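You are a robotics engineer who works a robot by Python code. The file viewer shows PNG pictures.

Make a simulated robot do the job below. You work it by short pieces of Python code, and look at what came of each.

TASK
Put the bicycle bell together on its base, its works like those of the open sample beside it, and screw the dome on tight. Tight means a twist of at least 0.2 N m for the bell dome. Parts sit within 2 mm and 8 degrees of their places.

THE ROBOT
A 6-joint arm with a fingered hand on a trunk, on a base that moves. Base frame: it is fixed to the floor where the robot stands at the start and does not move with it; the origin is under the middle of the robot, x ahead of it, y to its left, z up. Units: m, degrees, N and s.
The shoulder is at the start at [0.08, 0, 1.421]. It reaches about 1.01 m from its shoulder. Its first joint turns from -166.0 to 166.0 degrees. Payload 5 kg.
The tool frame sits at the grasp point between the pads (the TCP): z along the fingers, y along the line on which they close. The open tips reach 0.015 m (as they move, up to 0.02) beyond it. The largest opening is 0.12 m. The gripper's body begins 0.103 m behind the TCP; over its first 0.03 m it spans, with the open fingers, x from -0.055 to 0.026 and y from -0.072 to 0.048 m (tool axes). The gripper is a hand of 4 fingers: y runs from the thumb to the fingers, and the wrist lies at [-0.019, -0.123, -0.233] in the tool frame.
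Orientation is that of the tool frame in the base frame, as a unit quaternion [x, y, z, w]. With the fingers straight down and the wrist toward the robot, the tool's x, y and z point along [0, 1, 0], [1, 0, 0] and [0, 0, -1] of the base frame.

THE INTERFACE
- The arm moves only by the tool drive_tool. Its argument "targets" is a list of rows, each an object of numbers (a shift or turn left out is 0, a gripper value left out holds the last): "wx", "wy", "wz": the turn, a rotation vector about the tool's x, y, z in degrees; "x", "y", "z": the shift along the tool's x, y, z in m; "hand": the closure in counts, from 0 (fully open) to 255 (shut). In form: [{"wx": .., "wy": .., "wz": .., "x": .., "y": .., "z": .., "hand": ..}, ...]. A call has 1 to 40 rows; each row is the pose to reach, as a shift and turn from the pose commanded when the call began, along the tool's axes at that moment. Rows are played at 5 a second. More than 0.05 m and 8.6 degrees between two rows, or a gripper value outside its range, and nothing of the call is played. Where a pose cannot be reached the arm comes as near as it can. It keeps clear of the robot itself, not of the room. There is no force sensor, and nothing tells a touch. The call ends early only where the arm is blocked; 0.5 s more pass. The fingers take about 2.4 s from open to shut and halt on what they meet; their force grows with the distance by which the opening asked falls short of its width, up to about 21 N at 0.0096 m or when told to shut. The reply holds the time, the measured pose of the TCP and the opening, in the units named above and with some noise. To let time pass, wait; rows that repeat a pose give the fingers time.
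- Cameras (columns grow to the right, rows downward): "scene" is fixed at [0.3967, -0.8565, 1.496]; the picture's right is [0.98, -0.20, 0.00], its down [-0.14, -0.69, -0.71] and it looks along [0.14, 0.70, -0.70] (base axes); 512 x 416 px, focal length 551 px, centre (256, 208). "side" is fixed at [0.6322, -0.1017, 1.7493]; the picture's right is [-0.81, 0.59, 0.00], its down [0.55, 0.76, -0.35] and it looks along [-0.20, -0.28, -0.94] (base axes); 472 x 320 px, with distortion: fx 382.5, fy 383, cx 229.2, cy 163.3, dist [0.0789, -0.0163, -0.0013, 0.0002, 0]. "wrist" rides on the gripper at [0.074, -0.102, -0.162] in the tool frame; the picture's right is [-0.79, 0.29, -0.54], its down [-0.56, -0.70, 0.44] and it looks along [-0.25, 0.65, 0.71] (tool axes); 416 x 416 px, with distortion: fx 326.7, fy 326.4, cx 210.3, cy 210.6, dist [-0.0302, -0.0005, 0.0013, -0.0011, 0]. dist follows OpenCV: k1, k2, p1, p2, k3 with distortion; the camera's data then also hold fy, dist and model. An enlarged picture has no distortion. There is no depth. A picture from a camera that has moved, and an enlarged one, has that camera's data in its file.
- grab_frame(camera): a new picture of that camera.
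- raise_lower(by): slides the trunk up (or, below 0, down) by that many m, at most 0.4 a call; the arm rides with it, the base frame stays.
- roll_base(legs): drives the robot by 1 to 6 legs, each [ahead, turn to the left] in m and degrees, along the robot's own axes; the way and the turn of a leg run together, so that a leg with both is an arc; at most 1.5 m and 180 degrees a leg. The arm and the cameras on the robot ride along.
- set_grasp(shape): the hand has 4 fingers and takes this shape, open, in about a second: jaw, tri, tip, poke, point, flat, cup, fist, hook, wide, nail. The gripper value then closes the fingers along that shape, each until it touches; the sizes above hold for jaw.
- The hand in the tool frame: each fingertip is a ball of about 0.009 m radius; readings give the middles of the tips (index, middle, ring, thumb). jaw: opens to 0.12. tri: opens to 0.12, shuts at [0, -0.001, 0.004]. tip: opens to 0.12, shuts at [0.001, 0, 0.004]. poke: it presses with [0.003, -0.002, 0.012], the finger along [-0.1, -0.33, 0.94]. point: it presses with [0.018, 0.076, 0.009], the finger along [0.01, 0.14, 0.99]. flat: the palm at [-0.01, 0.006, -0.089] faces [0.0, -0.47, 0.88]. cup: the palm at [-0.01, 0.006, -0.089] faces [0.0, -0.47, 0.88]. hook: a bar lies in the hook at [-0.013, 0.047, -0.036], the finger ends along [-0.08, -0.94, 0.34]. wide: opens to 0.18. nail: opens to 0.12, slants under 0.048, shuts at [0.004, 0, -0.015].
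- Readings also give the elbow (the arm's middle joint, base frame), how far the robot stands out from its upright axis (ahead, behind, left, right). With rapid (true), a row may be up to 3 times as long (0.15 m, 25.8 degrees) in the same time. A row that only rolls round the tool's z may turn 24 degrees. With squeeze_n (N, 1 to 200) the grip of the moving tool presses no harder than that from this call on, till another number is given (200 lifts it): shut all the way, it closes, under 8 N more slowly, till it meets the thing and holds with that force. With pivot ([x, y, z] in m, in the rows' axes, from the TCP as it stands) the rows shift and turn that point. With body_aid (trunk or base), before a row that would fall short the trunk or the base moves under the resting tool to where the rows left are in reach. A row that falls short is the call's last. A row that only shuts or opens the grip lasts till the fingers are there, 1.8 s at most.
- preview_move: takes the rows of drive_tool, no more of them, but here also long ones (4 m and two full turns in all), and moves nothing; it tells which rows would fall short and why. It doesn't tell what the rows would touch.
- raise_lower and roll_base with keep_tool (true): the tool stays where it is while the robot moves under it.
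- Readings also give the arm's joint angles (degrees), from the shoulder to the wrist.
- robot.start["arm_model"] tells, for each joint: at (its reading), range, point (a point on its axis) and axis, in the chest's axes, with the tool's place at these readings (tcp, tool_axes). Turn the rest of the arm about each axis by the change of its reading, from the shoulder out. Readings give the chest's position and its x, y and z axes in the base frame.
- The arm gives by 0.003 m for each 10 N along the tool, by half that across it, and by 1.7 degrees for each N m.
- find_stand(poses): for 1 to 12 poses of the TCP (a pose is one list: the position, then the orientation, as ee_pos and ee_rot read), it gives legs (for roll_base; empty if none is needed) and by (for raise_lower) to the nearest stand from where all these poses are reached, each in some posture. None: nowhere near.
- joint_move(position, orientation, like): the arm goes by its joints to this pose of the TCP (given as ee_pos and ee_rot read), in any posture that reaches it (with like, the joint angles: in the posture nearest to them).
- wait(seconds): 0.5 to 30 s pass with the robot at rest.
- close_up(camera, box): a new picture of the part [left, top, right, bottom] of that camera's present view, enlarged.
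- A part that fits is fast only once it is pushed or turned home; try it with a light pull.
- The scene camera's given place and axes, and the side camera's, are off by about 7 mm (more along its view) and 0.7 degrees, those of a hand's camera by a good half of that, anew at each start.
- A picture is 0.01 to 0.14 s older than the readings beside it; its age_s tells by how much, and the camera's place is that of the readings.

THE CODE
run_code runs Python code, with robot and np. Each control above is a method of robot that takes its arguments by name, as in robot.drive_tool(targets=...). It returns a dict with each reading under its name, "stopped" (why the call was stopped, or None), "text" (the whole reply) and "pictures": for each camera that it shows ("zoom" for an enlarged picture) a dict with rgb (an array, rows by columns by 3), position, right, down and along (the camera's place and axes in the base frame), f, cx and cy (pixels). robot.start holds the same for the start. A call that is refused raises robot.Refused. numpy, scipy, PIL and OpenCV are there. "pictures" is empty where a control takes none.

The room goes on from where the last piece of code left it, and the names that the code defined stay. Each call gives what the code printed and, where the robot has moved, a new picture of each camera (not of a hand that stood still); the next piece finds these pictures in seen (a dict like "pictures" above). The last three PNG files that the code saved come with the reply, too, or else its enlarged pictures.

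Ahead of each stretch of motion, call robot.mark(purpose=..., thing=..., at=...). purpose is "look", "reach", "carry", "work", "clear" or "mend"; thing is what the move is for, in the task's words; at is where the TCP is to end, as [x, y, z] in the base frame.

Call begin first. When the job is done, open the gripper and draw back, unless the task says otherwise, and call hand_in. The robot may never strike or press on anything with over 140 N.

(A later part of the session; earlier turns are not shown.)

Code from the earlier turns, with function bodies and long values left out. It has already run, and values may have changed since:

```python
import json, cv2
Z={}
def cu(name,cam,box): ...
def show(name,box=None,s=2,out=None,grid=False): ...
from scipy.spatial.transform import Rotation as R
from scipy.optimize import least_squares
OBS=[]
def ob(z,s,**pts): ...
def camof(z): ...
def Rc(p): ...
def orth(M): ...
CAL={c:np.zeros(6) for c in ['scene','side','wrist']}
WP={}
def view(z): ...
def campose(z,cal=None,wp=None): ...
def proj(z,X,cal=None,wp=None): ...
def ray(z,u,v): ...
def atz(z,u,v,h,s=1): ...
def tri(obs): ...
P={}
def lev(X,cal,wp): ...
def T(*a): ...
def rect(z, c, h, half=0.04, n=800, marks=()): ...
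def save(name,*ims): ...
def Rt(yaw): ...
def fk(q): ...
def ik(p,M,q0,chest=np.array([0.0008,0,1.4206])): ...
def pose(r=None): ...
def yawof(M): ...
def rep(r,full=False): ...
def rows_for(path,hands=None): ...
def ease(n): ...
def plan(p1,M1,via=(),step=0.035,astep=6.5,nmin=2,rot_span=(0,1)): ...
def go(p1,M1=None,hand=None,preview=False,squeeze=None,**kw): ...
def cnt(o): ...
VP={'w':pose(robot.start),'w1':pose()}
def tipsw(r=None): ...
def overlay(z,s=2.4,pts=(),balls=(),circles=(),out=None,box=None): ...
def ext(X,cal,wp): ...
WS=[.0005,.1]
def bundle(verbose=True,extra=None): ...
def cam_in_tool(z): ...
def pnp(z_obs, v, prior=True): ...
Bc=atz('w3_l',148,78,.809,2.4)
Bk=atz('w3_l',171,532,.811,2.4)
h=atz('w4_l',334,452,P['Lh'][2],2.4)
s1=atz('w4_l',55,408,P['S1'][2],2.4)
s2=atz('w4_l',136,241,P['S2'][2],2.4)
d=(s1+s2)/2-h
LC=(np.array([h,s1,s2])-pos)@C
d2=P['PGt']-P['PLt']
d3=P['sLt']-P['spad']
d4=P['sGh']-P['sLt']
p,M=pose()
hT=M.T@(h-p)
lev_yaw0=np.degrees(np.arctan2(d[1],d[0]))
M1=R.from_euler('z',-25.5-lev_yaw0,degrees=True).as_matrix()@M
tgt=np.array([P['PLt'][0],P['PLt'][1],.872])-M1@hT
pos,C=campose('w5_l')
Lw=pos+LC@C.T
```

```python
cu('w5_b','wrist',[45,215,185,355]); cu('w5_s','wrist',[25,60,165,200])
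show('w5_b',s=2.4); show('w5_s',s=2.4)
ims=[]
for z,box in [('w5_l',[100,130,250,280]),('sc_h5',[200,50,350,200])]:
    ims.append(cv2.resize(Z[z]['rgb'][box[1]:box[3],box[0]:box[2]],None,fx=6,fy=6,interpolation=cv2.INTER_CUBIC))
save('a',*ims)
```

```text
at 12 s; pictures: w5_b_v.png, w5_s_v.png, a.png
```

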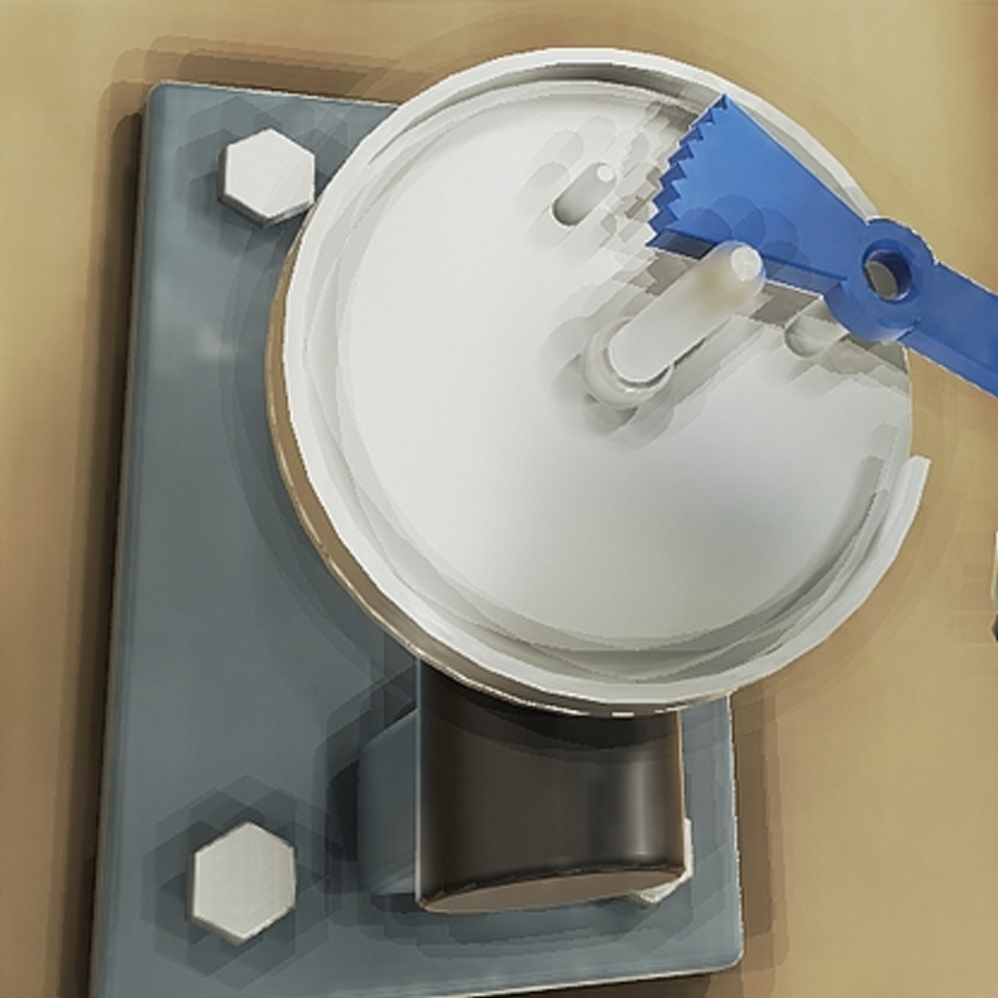

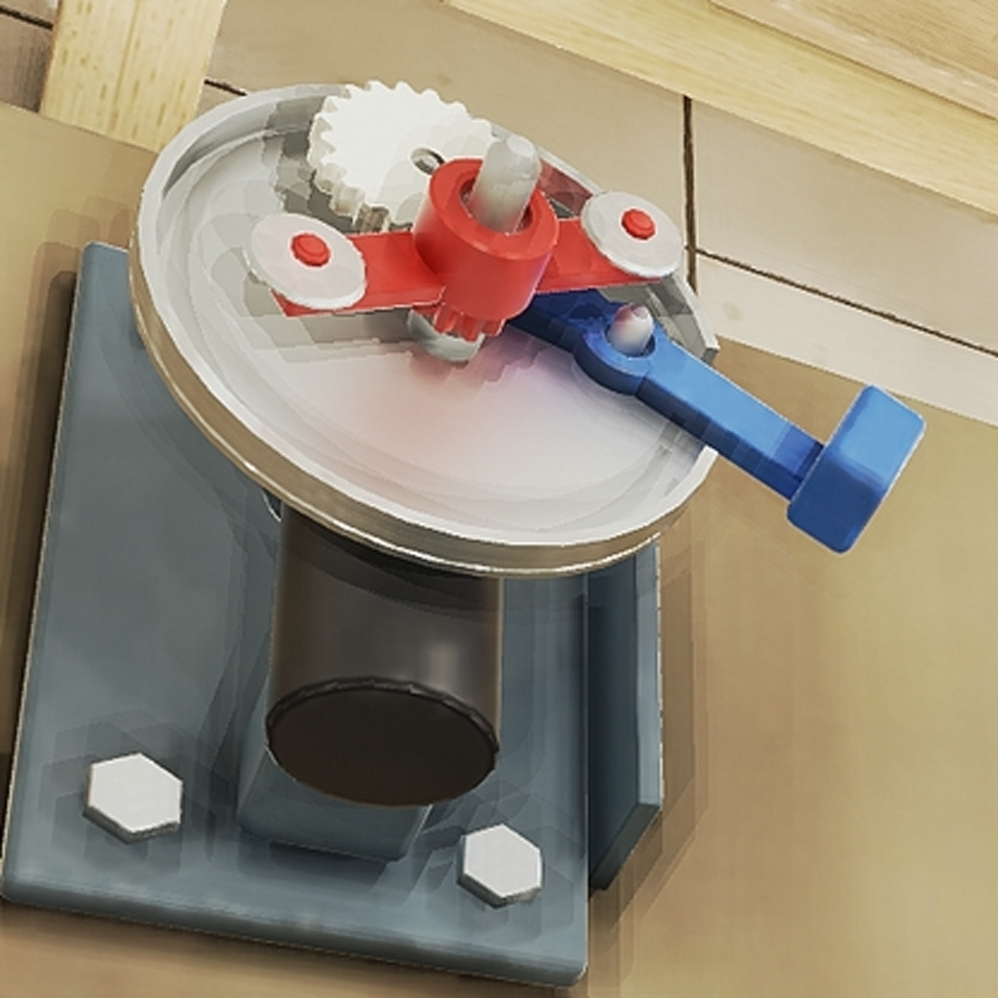

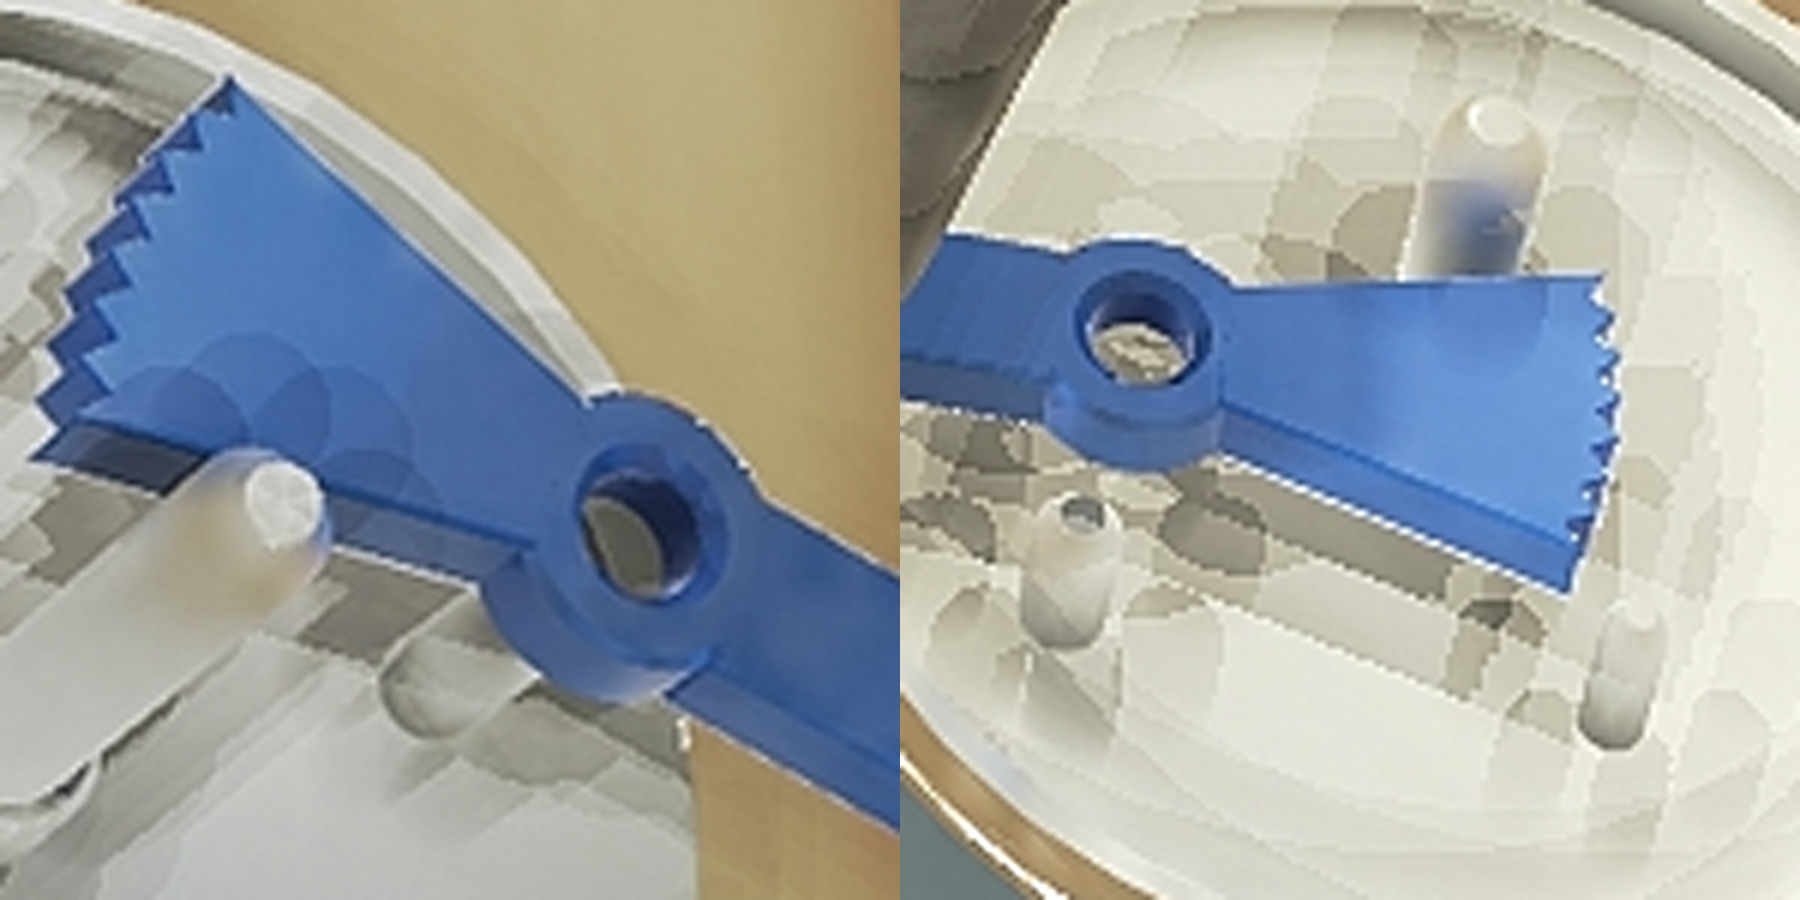

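```python
def obc(z,box,s,xo=0,**pts):
    for k,(u,v) in pts.items(): OBS.append((k,z,box[0]+(u-xo)/s,box[1]+v/s))
ob('w5_b',2.4,b3=(269,174),b4=(245,880),PGt=(606,173),Pt=(744,264),PGb=(567,211),PLb=(807,337))
ob('w5_s',2.4,s4=(135,793),s1=(503,861),sPt=(521,148),sRA=(639,222),sRB=(310,247),sLt=(636,311),sGh=(428,161))
ob('sc_base6',2.4,PLb=(546,364),PGb=(766,407)); ob('w_base',2.4,PLb=(637,447),PGb=(768,397))
obc('w5_l',[100,130],6,Pt=(283,503),L5h=(656,522),L5a=(80,417),L5b=(231,76))
obc('sc_h5',[200,50],6,900,Pt=(1495,122),PLt=(1083,513),L5h=(1142,328),L5a=(1603,274),L5b=(1578,545))
def lev(X,cal,wp):
    r=[(X[a][2]-X[b][2])/.0001 for a,b in [('b1','b2'),('b1','b3'),('b1','b4'),('b1','s1'),('b1','s4'),('Pt','sPt'),('PLb','PGb')] if a in X and b in X]
    for a,b in [('PLb','PLt'),('PGb','PGt')]:
        if a in X: r+=list((X[a]-X[b])[:2]/.0001)
    return r
bundle()
d=(P['L5a']+P['L5b'])/2-P['L5h']; print('yaw',np.degrees(np.arctan2(d[1],d[0])),'pitch',np.degrees(d[2]/.0196),'roll',np.degrees((P['L5a']-P['L5b'])[2]/.0145))
print('offset',P['PLt']-P['L5h'])
```

```text
scene [ 8.587  -7.8477  9.4513] [1.125  0.3249 0.0608]
side [-1.3276  2.4977 -1.3075] [ 0.0092  0.0335 -0.1012]
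wrist [-1.5144  0.0807 -0.8044] [-0.3908  0.0542 -0.1086]
w [-0.02 -0.15  0.29] [-0.07 -0.06  0.07]
w1 [-0.36  0.29 -0.28] [ 0.11  0.06 -0.04]
w2 [ 0.08 -0.11  0.48] [-0.04 -0.04 -0.07]
w3 [ 0.1  -0.03  0.1 ] [ 0.   -0.01  0.01]
w5 [ 0.08 -0.05 -0.67] [ 0.02 -0.05 -0.01]
Gh [ 0.5331 -0.4687  0.827 ] [0.2, 0.5, 0.2, 0.5, 0.3, 0.6, 0.2]
L5a [ 0.647  -0.4724  0.8748] [0.1, 0.1]
L5b [ 0.6412 -0.4852  0.8746] [0.1, 0.1]
L5h [ 0.6264 -0.4707  0.8743] [0.1, 0.1]
Lh [ 0.5396 -0.5166  0.8219] [0.6, 1.1, 0.3, 0.3, 0.3, 0.7]
PGb [ 0.6472 -0.4821  0.8544] [1.5, 0.4, 1.3]
PGt [ 0.6471 -0.4821  0.8624] [0.5, 1.0, 0.3, 0.7]
PLb [ 0.6251 -0.4717  0.8544] [0.5, 1.2, 1.5]
PLt [ 0.625  -0.4716  0.8611] [0.6, 0.6, 1.5, 1.1]
Pt [ 0.643  -0.4676  0.8806] [0.3, 0.5, 0.5, 0.5, 0.7, 0.2]
RA [ 0.5145 -0.4208  0.8292] [0.1, 0.1, 0.2]
RB [ 0.5504 -0.4205  0.8292] [0.2, 0.1, 0.2]
Rh [ 0.5324 -0.4206  0.8328] [0.5, 0.4, 0.5]
S1 [ 0.5588 -0.5095  0.8212] [1.8, 0.9, 1.0, 0.2, 1.0]
S2 [ 0.5589 -0.5237  0.8215] [1.2, 0.4, 0.9, 1.1, 0.7]
b1 [ 0.6234 -0.4339  0.8106] [0.2, 0.4, 0.0, 0.3]
b2 [ 0.6244 -0.5018  0.8106] [0.2, 0.3]
b3 [ 0.6624 -0.5014  0.8106] [0.3, 0.1, 0.1]
b4 [ 0.6617 -0.4335  0.8106] [0.1, 0.1]
pad [ 0.5124 -0.5166  0.83  ] [0.8, 1.4, 0.3, 0.9, 0.6]
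s1 [ 0.6548 -0.5535  0.8106] [0.2, 0.4, 0.5, 0.3]
s4 [ 0.6928 -0.5532  0.8106] [0.2, 0.5, 0.3]
sGh [ 0.6783 -0.6017  0.8625] [0.3, 0.1, 0.1]
sLt [ 0.6563 -0.5915  0.8615] [0.8, 0.7, 0.4, 0.8]
sPt [ 0.6742 -0.5872  0.8806] [0.7, 0.7, 0.2, 0.7, 0.8, 1.2]
sRA [ 0.6586 -0.5965  0.8689] [0.4, 0.4, 0.6, 0.2]
sRB [ 0.6896 -0.5782  0.8689] [0.2, 0.5, 0.4, 0.4, 0.5]
spad [ 0.6316 -0.5792  0.8668] [0.3, 2.0, 0.2]
yaw -24.548497092487203 pitch 1.1248848235524977 roll 0.7852637643241787
offset [-0.0014 -0.0009 -0.0132]
at 12 s; pictures: none, as the robot has not moved
```

```python
def rel(d,dyaw=0,hand=None,n=None,step=.004,pivot=None,squeeze=None,Mrel=None):
    p,M=pose(); Q=R.from_euler('z',dyaw,degrees=True).as_matrix() if Mrel is None else Mrel
    p1=p+np.array(d,float)
    if pivot is not None: p1=p1+(Q-np.eye(3))@(p-np.array(pivot))
    return go(p1,Q@M,hand=hand,step=step,nmin=n or 2,squeeze=squeeze)
pos,C=campose('w5_l'); LC=(np.array([P['L5h'],P['L5a'],P['L5b']])-pos)@C
r=rel([-.0014,-.0009,-.008],dyaw=-.7,pivot=P['L5h'],step=.003)
VP['w6']=pose()
def pair(za,ba,zb,bb,s=6,out='a'):
    save(out,*[cv2.resize(Z[z]['rgb'][b[1]:b[1]+b[2],b[0]:b[0]+b[2]],None,fx=s,fy=s,interpolation=cv2.INTER_CUBIC) for z,b in [(za,ba),(zb,bb)]])
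cu('w6_l','wrist',[100,180,240,320]); cu('sc_h6','scene',[320,312,405,395])
pair('w6_l',[90,120,150],'sc_h6',[200,50,150])
```

```text
t 13.0 p [ 0.5992 -0.4581  0.8698] yaw -119.43 zaxis [-0.0024 -0.0014 -1.    ] open 0.0102 stopped None q [31.2, 48.3, 0.0, 63.7, -39.0, -106.5, 74.9]
at 13 s; pictures: scene, wrist, side, a.png
```

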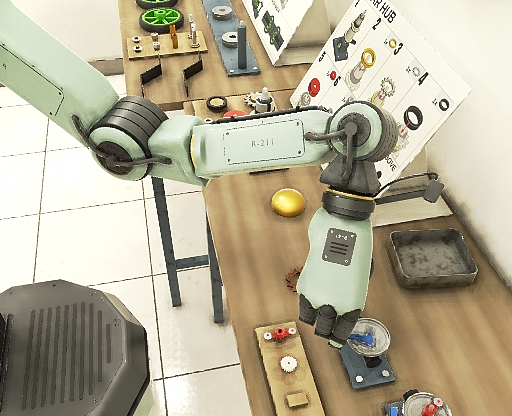

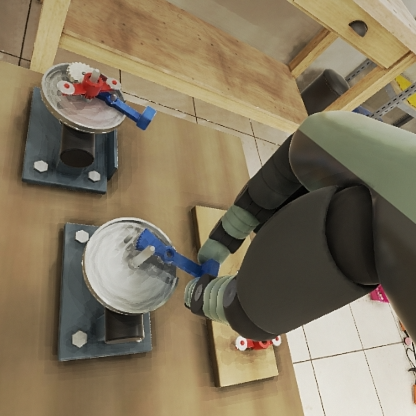

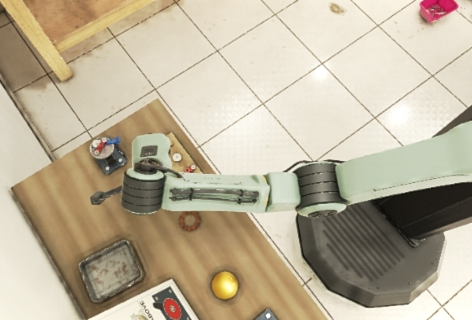

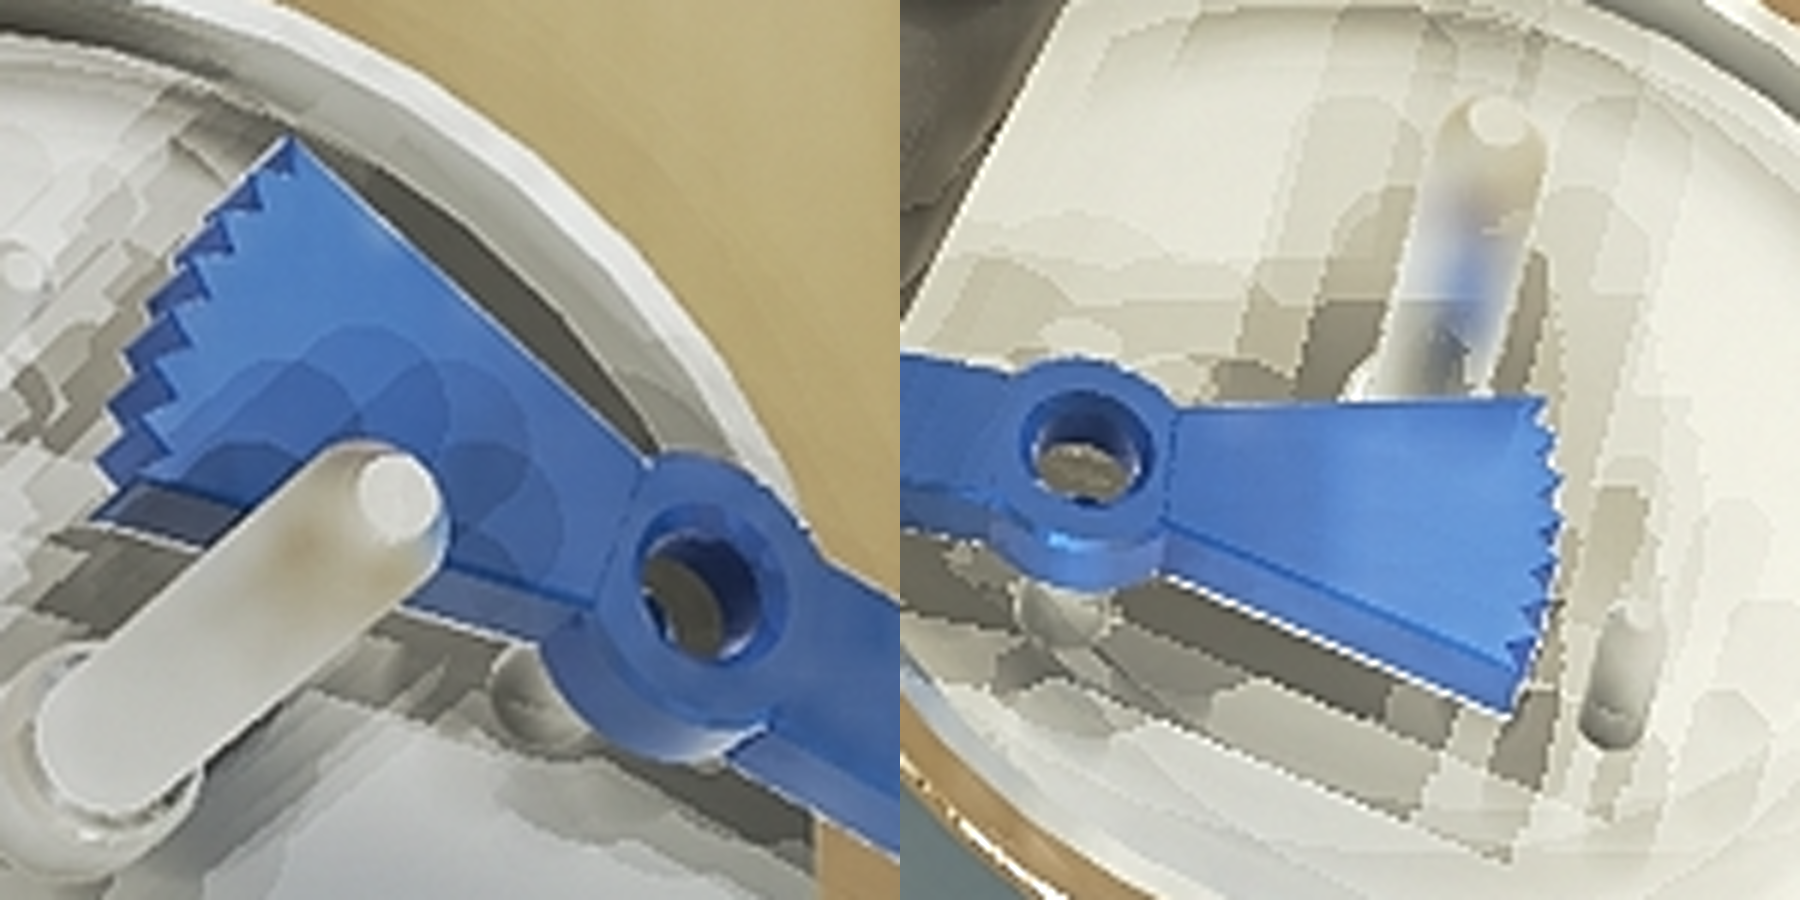

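```python
def c2(box,s,u,v,xo=0): return np.array([box[0]+(u-xo)/s,box[1]+v/s])
pnp([('w6_l',P['Pt'],c2([90,120],6,398,497)),('w6_l',P['PGt'],c2([90,120],6,20,265)),('w6_l',P['PLb'],c2([90,120],6,540,695))],'w6')
def T2(za,a,zb,b):
    X=tri([(za,*a),(zb,*b)]); print(X,np.linalg.norm(proj(za,X)-a).round(1),np.linalg.norm(proj(zb,X)-b).round(1)); return X
h=T2('w6_l',c2([90,120],6,714,583),'sc_h6',c2([200,50],6,1086,448,900))
a=T2('w6_l',c2([90,120],6,138,479),'sc_h6',c2([200,50],6,1546,397,900))
b=T2('w6_l',c2([90,120],6,291,137),'sc_h6',c2([200,50],6,1518,668,900))
d=(a+b)/2-h; print(np.degrees(np.arctan2(d[1],d[0])),P['PLt']-h)
```

```text
w6 [ 0.51  0.23 -0.25] [ 0.03 -0.01  0.02] [-1.1  0.2 -0.5  0.3  1.5 -0.4]
[ 0.6247 -0.4714  0.8664] 0.1 0.1
[ 0.6453 -0.4732  0.867 ] 0.6 0.4
[ 0.6393 -0.4859  0.8667] 0.5 0.4
-24.89148292049358 [ 0.0003 -0.0002 -0.0053]
at 13 s; pictures: none, as the robot has not moved
```

```python
r=rel([.0003,-.0002,-.0077],step=.002)
VP['w7']=pose()
cu('w7_l','wrist',[100,180,240,320]); cu('sc_h7','scene',[320,312,405,395])
pair('w7_l',[90,120,150],'sc_h7',[180,60,150])
```

```text
t 14.1 p [ 0.5997 -0.4583  0.8609] yaw -119.55 zaxis [-0.0024 -0.0014 -1.    ] open 0.0105 stopped None q [31.3, 48.1, 0.0, 62.8, -38.8, -105.6, 75.6]
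at 14 s; pictures: scene, wrist, side, a.png
```

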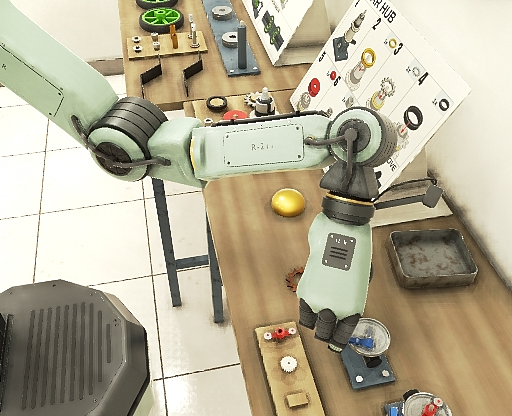

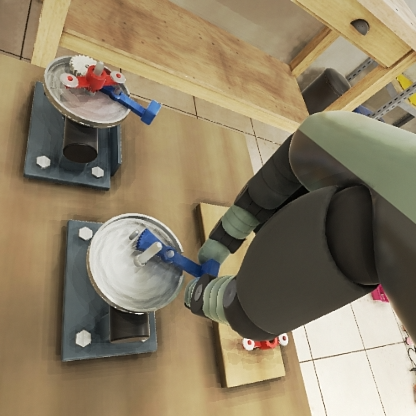

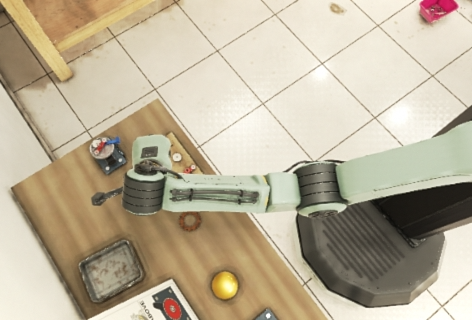

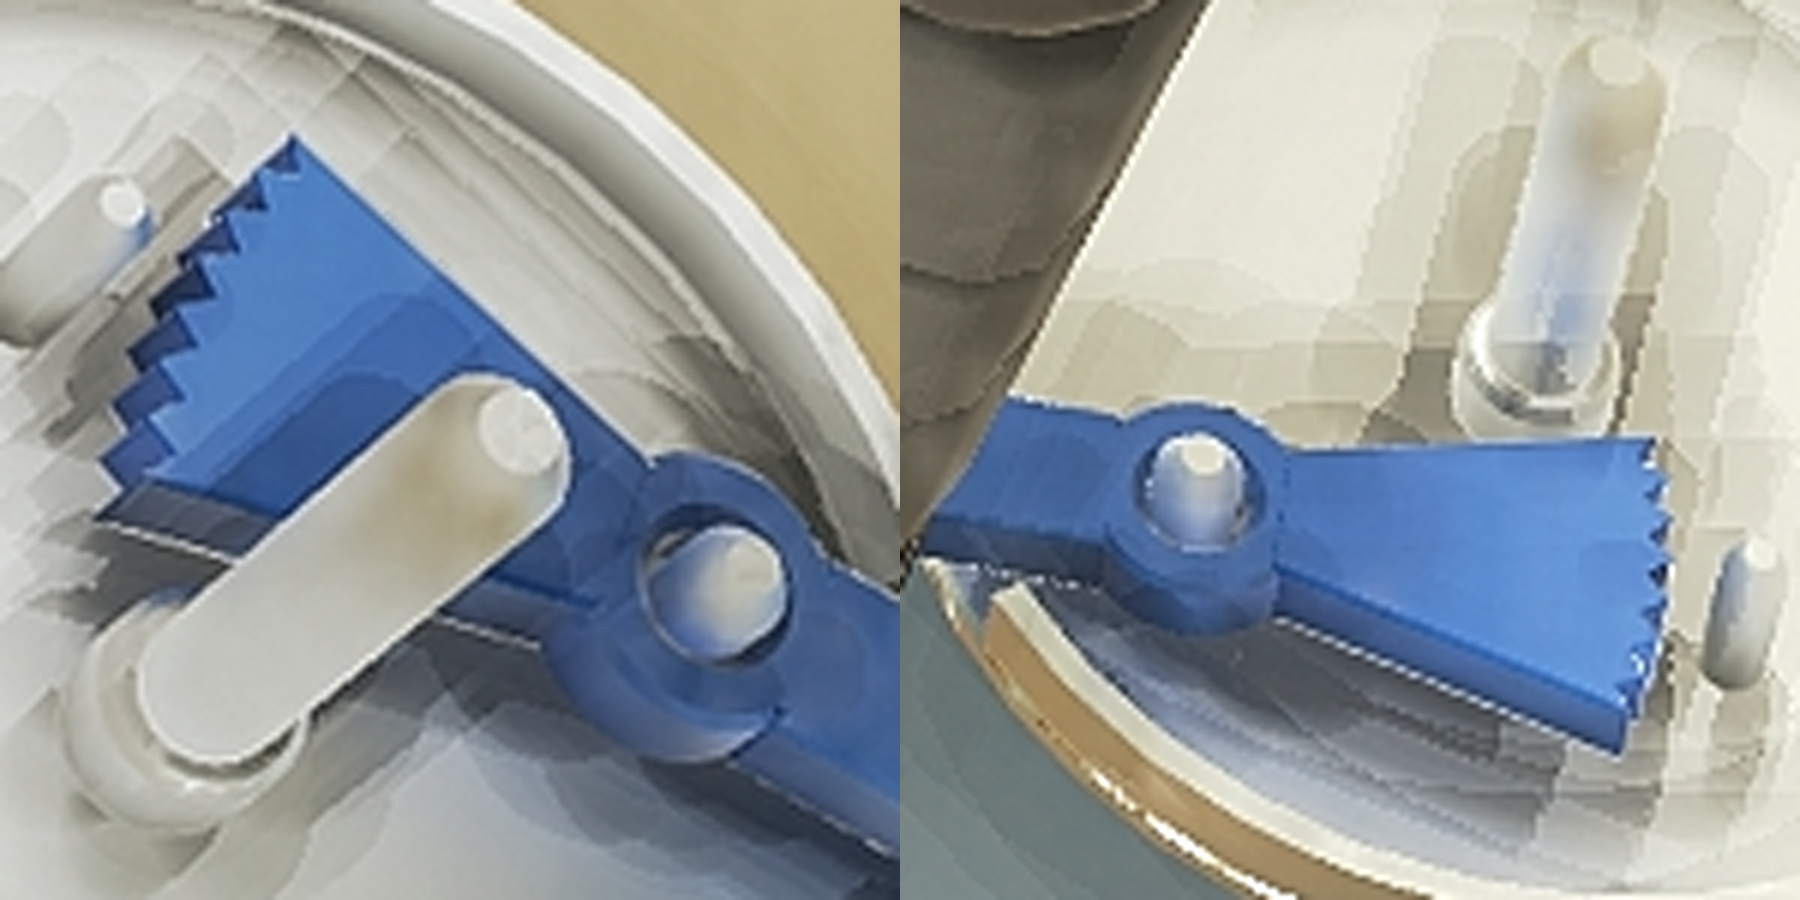

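```python
pnp([('w7_l',P['Pt'],c2([90,120],6,521,432)),('w7_l',P['PGt'],c2([90,120],6,122,201)),('w7_l',P['PLt'],c2([90,120],6,752,562))],'w7')
h=T2('w7_l',c2([90,120],6,716,583),'sc_h7',c2([180,60],6,1198,490,900))
a=T2('w7_l',c2([90,120],6,141,479),'sc_h7',c2([180,60],6,1657,437,900))
b=T2('w7_l',c2([90,120],6,294,134),'sc_h7',c2([180,60],6,1629,706,900))
d=(a+b)/2-h; print(np.degrees(np.arctan2(d[1],d[0])),P['PLt']-h)
# sample hub height
o,dd=ray('w5_s',624/2.4,342/2.4); t=np.dot(P['sLt'][:2]-o[:2],dd[:2])/np.dot(dd[:2],dd[:2]); print(o+t*dd)
o,dd=ray('w2_sample',597/2.4,504/2.4); t=np.dot(P['sLt'][:2]-o[:2],dd[:2])/np.dot(dd[:2],dd[:2]); print(o+t*dd)
```

```text
w7 [ 0.1   0.59 -0.26] [ 0.1  -0.05 -0.08] [ 0.  -0.9  0.5 -0.6 -0.6  2.1]
[ 0.6252 -0.4719  0.859 ] 0.0 0.0
[ 0.6458 -0.4738  0.8597] 0.4 0.3
[ 0.6398 -0.4865  0.8596] 0.2 0.2
-24.886601163796996 [-0.0001  0.0003  0.0021]
[ 0.6562 -0.5915  0.8569]
[ 0.656  -0.5916  0.8576]
at 14 s; pictures: none, as the robot has not moved
```

```python
p,M=pose()
robot.mark(purpose='work',thing='bell lever',at=[float(p[0]),float(p[1]),float(p[2]-.0015)])
r=rel([0,0,-.0016],dyaw=-.6,pivot=h)
cu('sc_h8','scene',[320,312,405,395])
robot.mark(purpose='clear',thing='bell lever',at=[float(p[0]),float(p[1]),float(p[2]-.0015)])
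r=rep(robot.drive_tool(targets=[dict(hand=cnt(.032))]))
cu('sc_h9','scene',[320,312,405,395]); VP['w8']=pose(); cu('w8_l','wrist',[100,180,240,320])
pair('sc_h8',[180,60,150],'sc_h9',[180,60,150]); show('w8_l',s=2.4)
```

```text
t 14.9 p [ 0.5988 -0.4579  0.8603] yaw -120.02 zaxis [-0.0049 -0.0028 -1.    ] open 0.0108 stopped None q [31.2, 48.1, 0.0, 62.5, -38.9, -105.8, 76.2]
t 16.6 p [ 0.5989 -0.458   0.8601] yaw -120.02 zaxis [-0.0044 -0.0009 -1.    ] open 0.0311 stopped None q [31.2, 48.1, 0.0, 62.5, -38.9, -105.7, 76.2]
at 17 s; pictures: scene, wrist, side, a.png, w8_l_v.png
```

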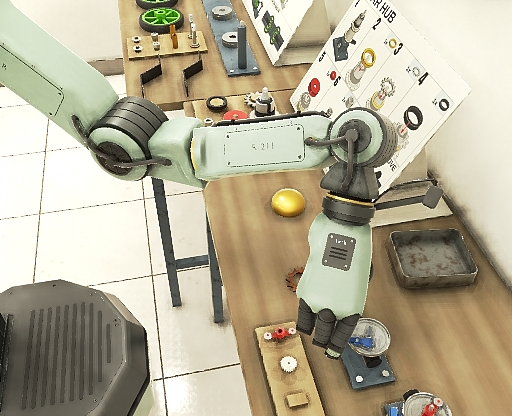

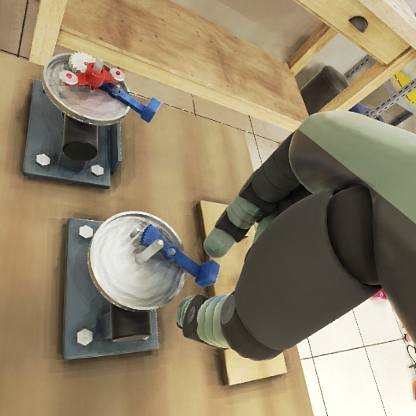

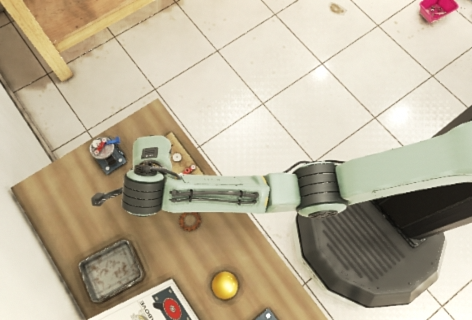

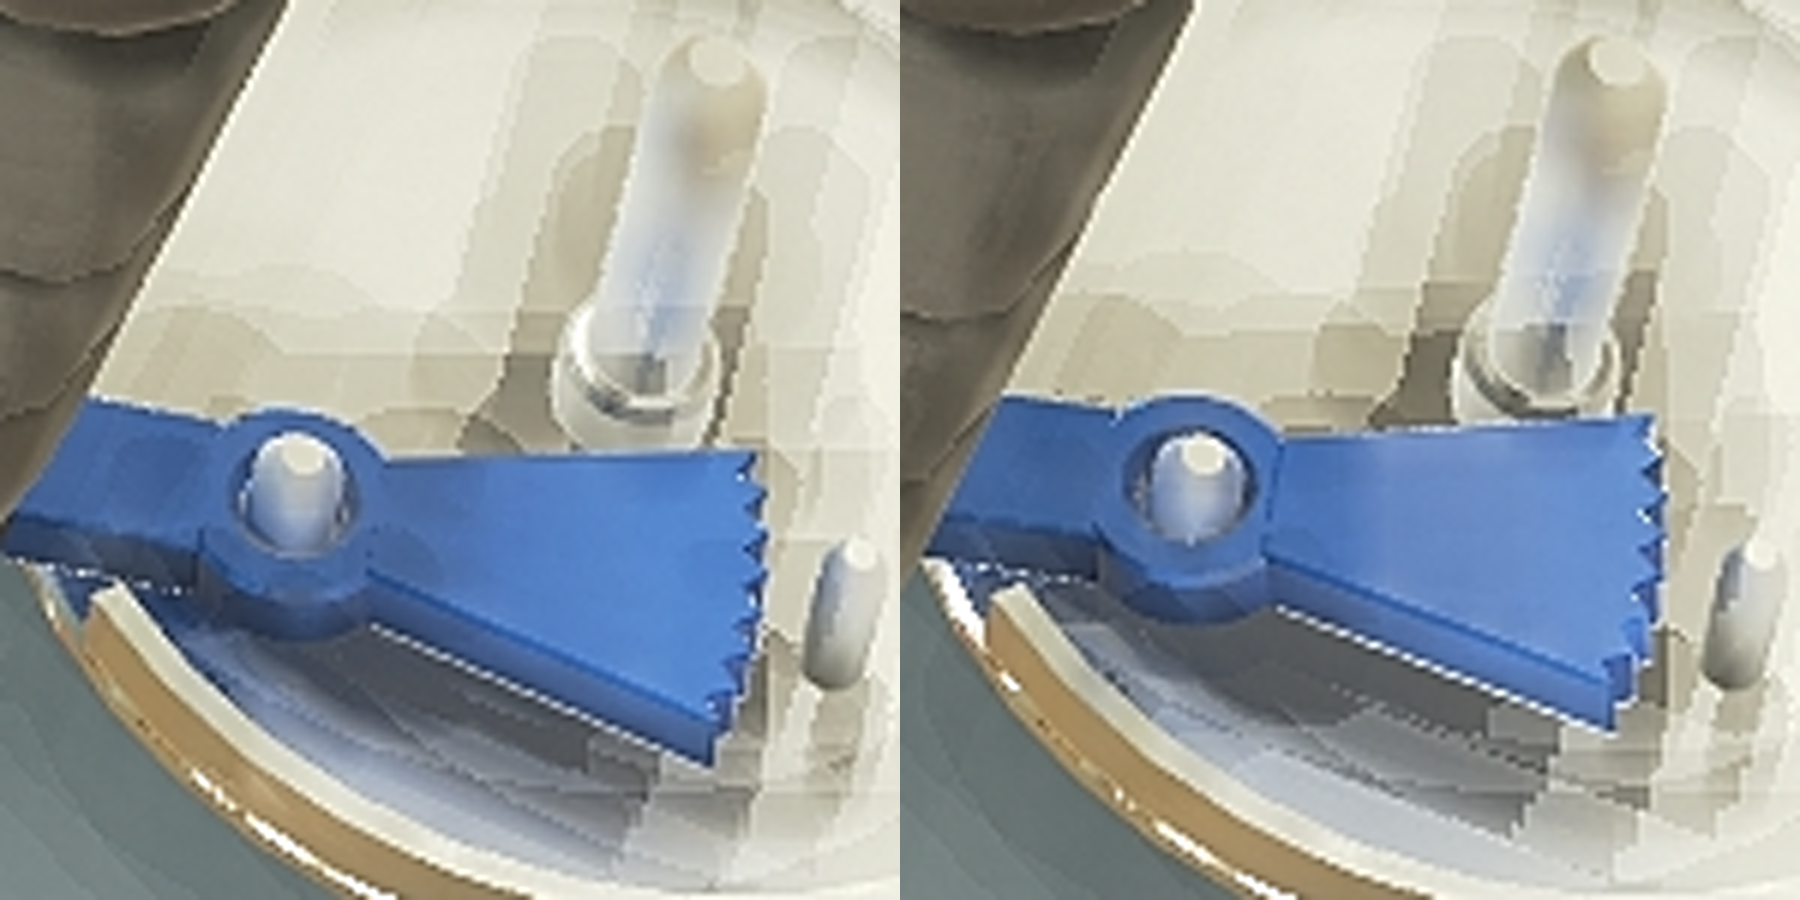

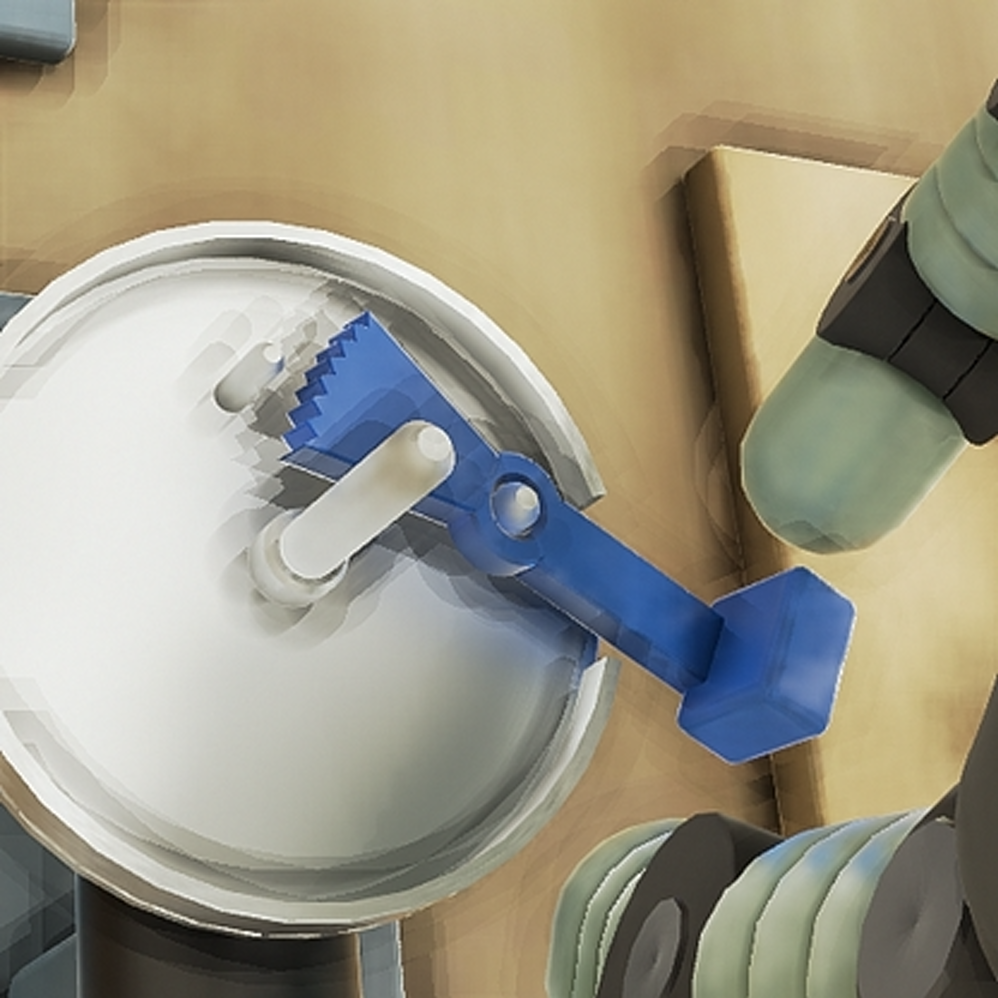

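```python
pair('w8_l',[90,110,150],'sc_h9',[180,60,150])
pnp([('w8_l',P['Pt'],np.array([433,442])/2.4),('w8_l',P['PGt'],np.array([273,352])/2.4),('w8_l',P['PLt'],np.array([526,497])/2.4)],'w8')
h=T2('w8_l',np.array([518,506])/2.4,'sc_h9',c2([180,60],6,1191,484,900))
a=T2('w8_l',np.array([298,446])/2.4,'sc_h9',c2([180,60],6,1652,414,900))
b=T2('w8_l',np.array([369,311])/2.4,'sc_h9',c2([180,60],6,1620,684,900))
d=(a+b)/2-h; print(np.degrees(np.arctan2(d[1],d[0])),np.degrees((d[2]+.0005)/.0196),P['PLt']-h)
print('rim',T(('w8_l',2.4,606,495),('sc_h9',1,*c2([180,60],6,1012,585,900))))
```

```text
w8 [-0.4   1.08 -0.05] [ 0.12 -0.   -0.1 ] [ 1.1 -0.1 -0.5 -1.  -0.5  1.7]
[ 0.6248 -0.4718  0.8594] 0.2 0.1
[ 0.6452 -0.4742  0.8622] 0.5 0.4
[ 0.6387 -0.4868  0.8623] 1.4 1.1
-26.995638916111695 9.928349936406697 [0.0002 0.0001 0.0017]
rim (array([ 0.6156, -0.4741,  0.858 ]), [1.6, 1.3])
at 17 s; pictures: a.png
```

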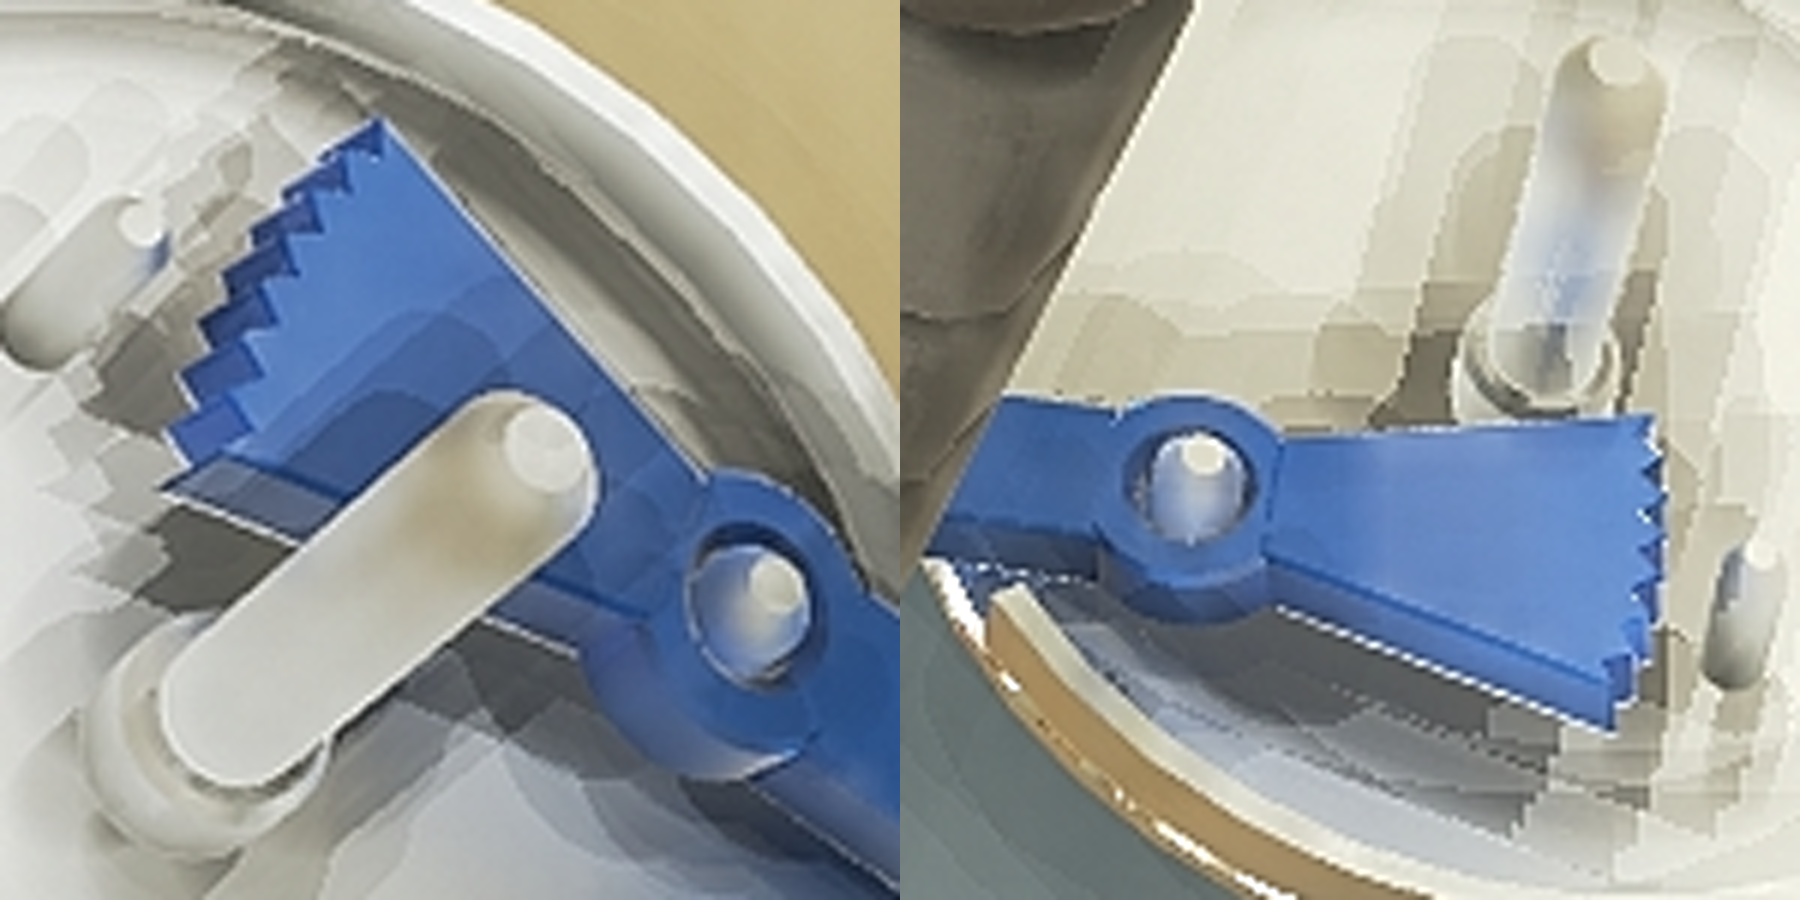

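```python
TILT=R.from_euler('x',-3,degrees=True).as_matrix()
BM=np.array([.0008,-.0005,.0038])
Mg=Rt(-45)@TILT
tg=P['Gh']+[0,0,-.0005]-Mg@BM; print(tg)
p,M=pose()
robot.mark(purpose='reach',thing='bell gear',at=[float(x) for x in tg])
r=go(tg+[0,0,.018],Mg,hand=cnt(.034),via=[p+[0,0,.045],tg+[0,0,.062]],step=.016,rot_span=(.15,.9))
VP['w9']=pose(); print(r['fingertips'],tipsw()[[0,3]])
cu('w9_g','wrist',[130,200,270,340]); overlay('w9_g',pts=[P['Gh']],balls=tipsw()[[0,3]],circles=[(P['Gh'],.011),(P['Gh']-[0,0,.004],.011)])
cu('sc_h10','scene',[320,312,405,395]); show('sc_h10',s=2.4)
```

```text
[ 0.5327 -0.4695  0.8303]
t 20.2 p [ 0.5341 -0.4705  0.8489] yaw -45.19 zaxis [ 0.0428 -0.0408 -0.9983] open 0.0329 stopped None q [48.4, 27.1, 0.0, 98.7, 2.1, -85.5, -2.5]
[[0.001, 0.0264, 0.0059], [-0.0118, -0.0046, -0.0561], [-0.033, -0.0081, -0.0661], [0.0002, -0.027, 0.0033]] [[ 0.5536 -0.4887  0.8446]
 [ 0.5154 -0.4514  0.844 ]]
at 20 s; pictures: scene, wrist, side, w9_g_o.png, sc_h10_v.png
```

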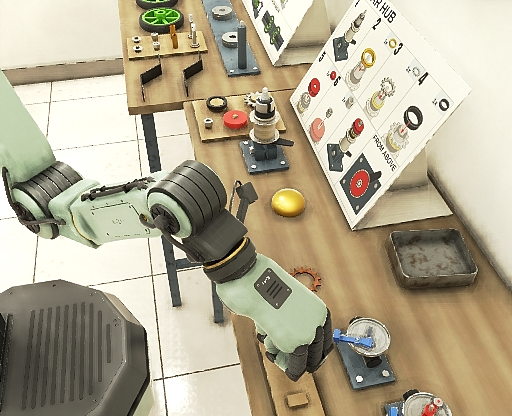

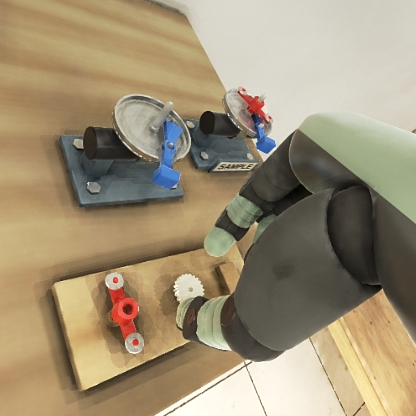

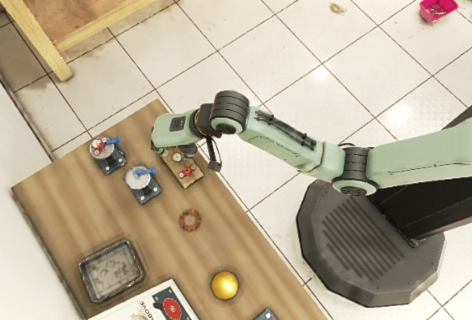

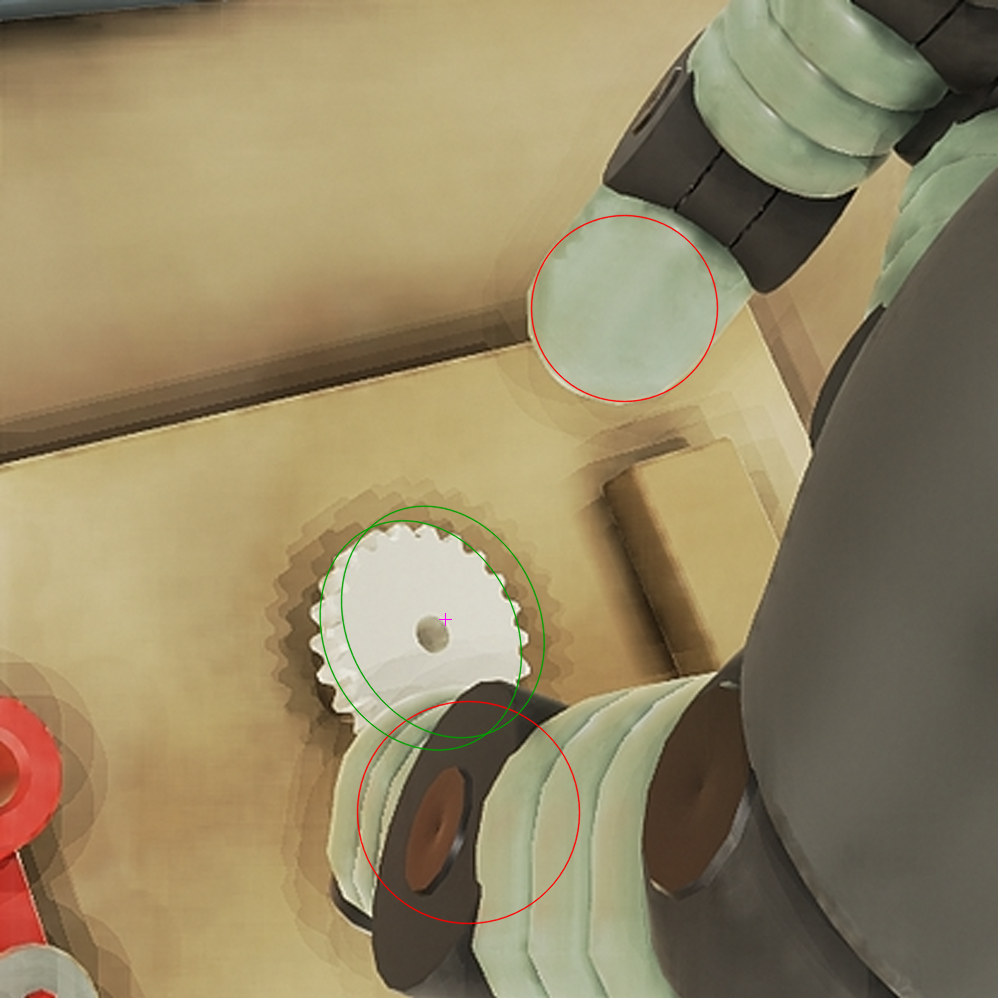

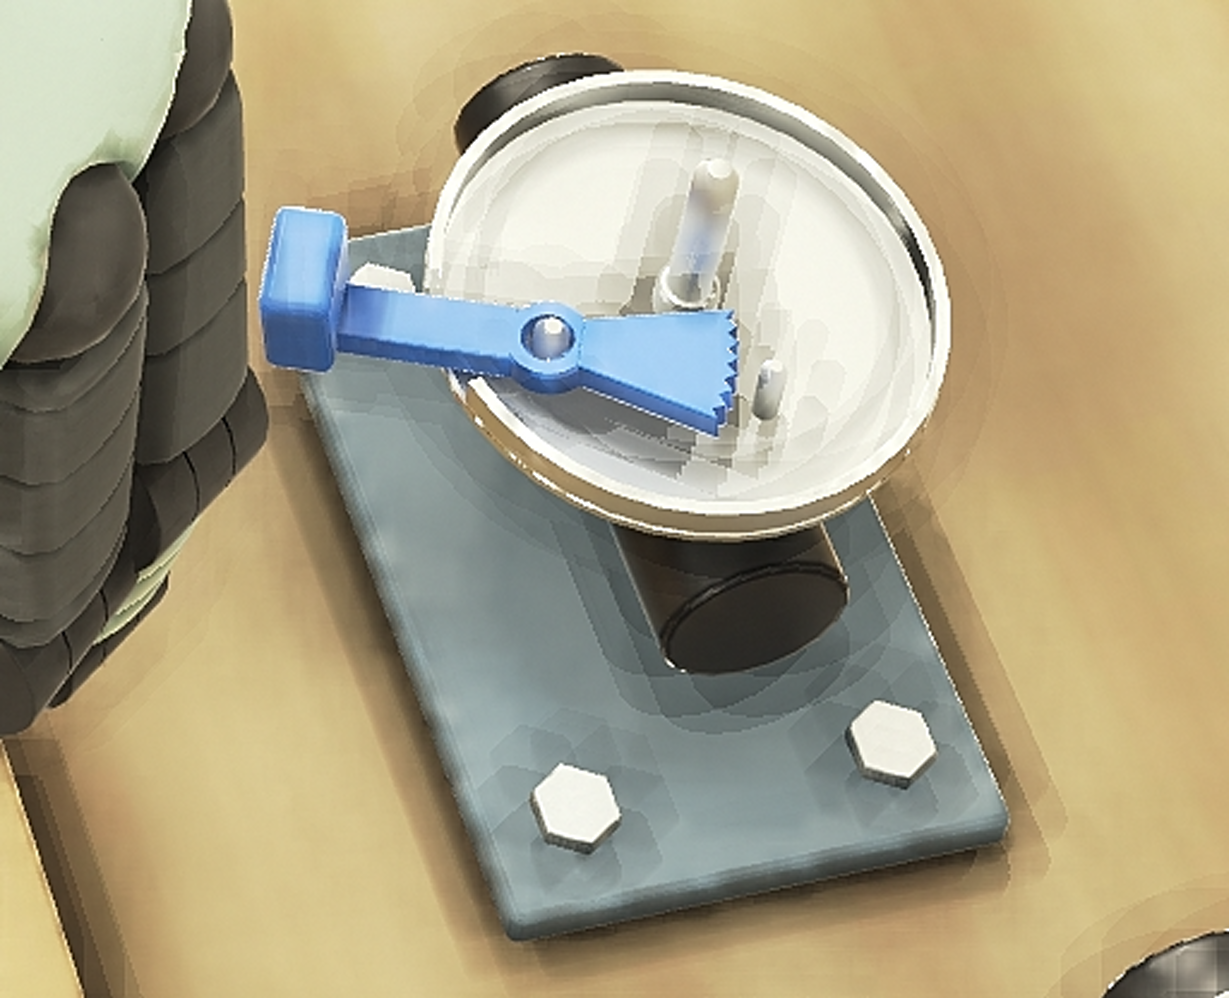

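```python
cu('w9_r','wrist',[80,255,190,365]); cu('w9_b','wrist',[60,80,200,220]); cu('sd_h10','side',[141,133,219,186])
overlay('w9_r',pts=[P[k] for k in ['Rh','RA','RB']]); overlay('w9_b',pts=[P[k] for k in ['Pt','PLt','PGt','b1','b4']]); overlay('sd_h10',pts=[P['Gh']],balls=tipsw()[[0,3]])
```

```text
at 20 s; pictures: w9_r_o.png, w9_b_o.png, sd_h10_o.png
```

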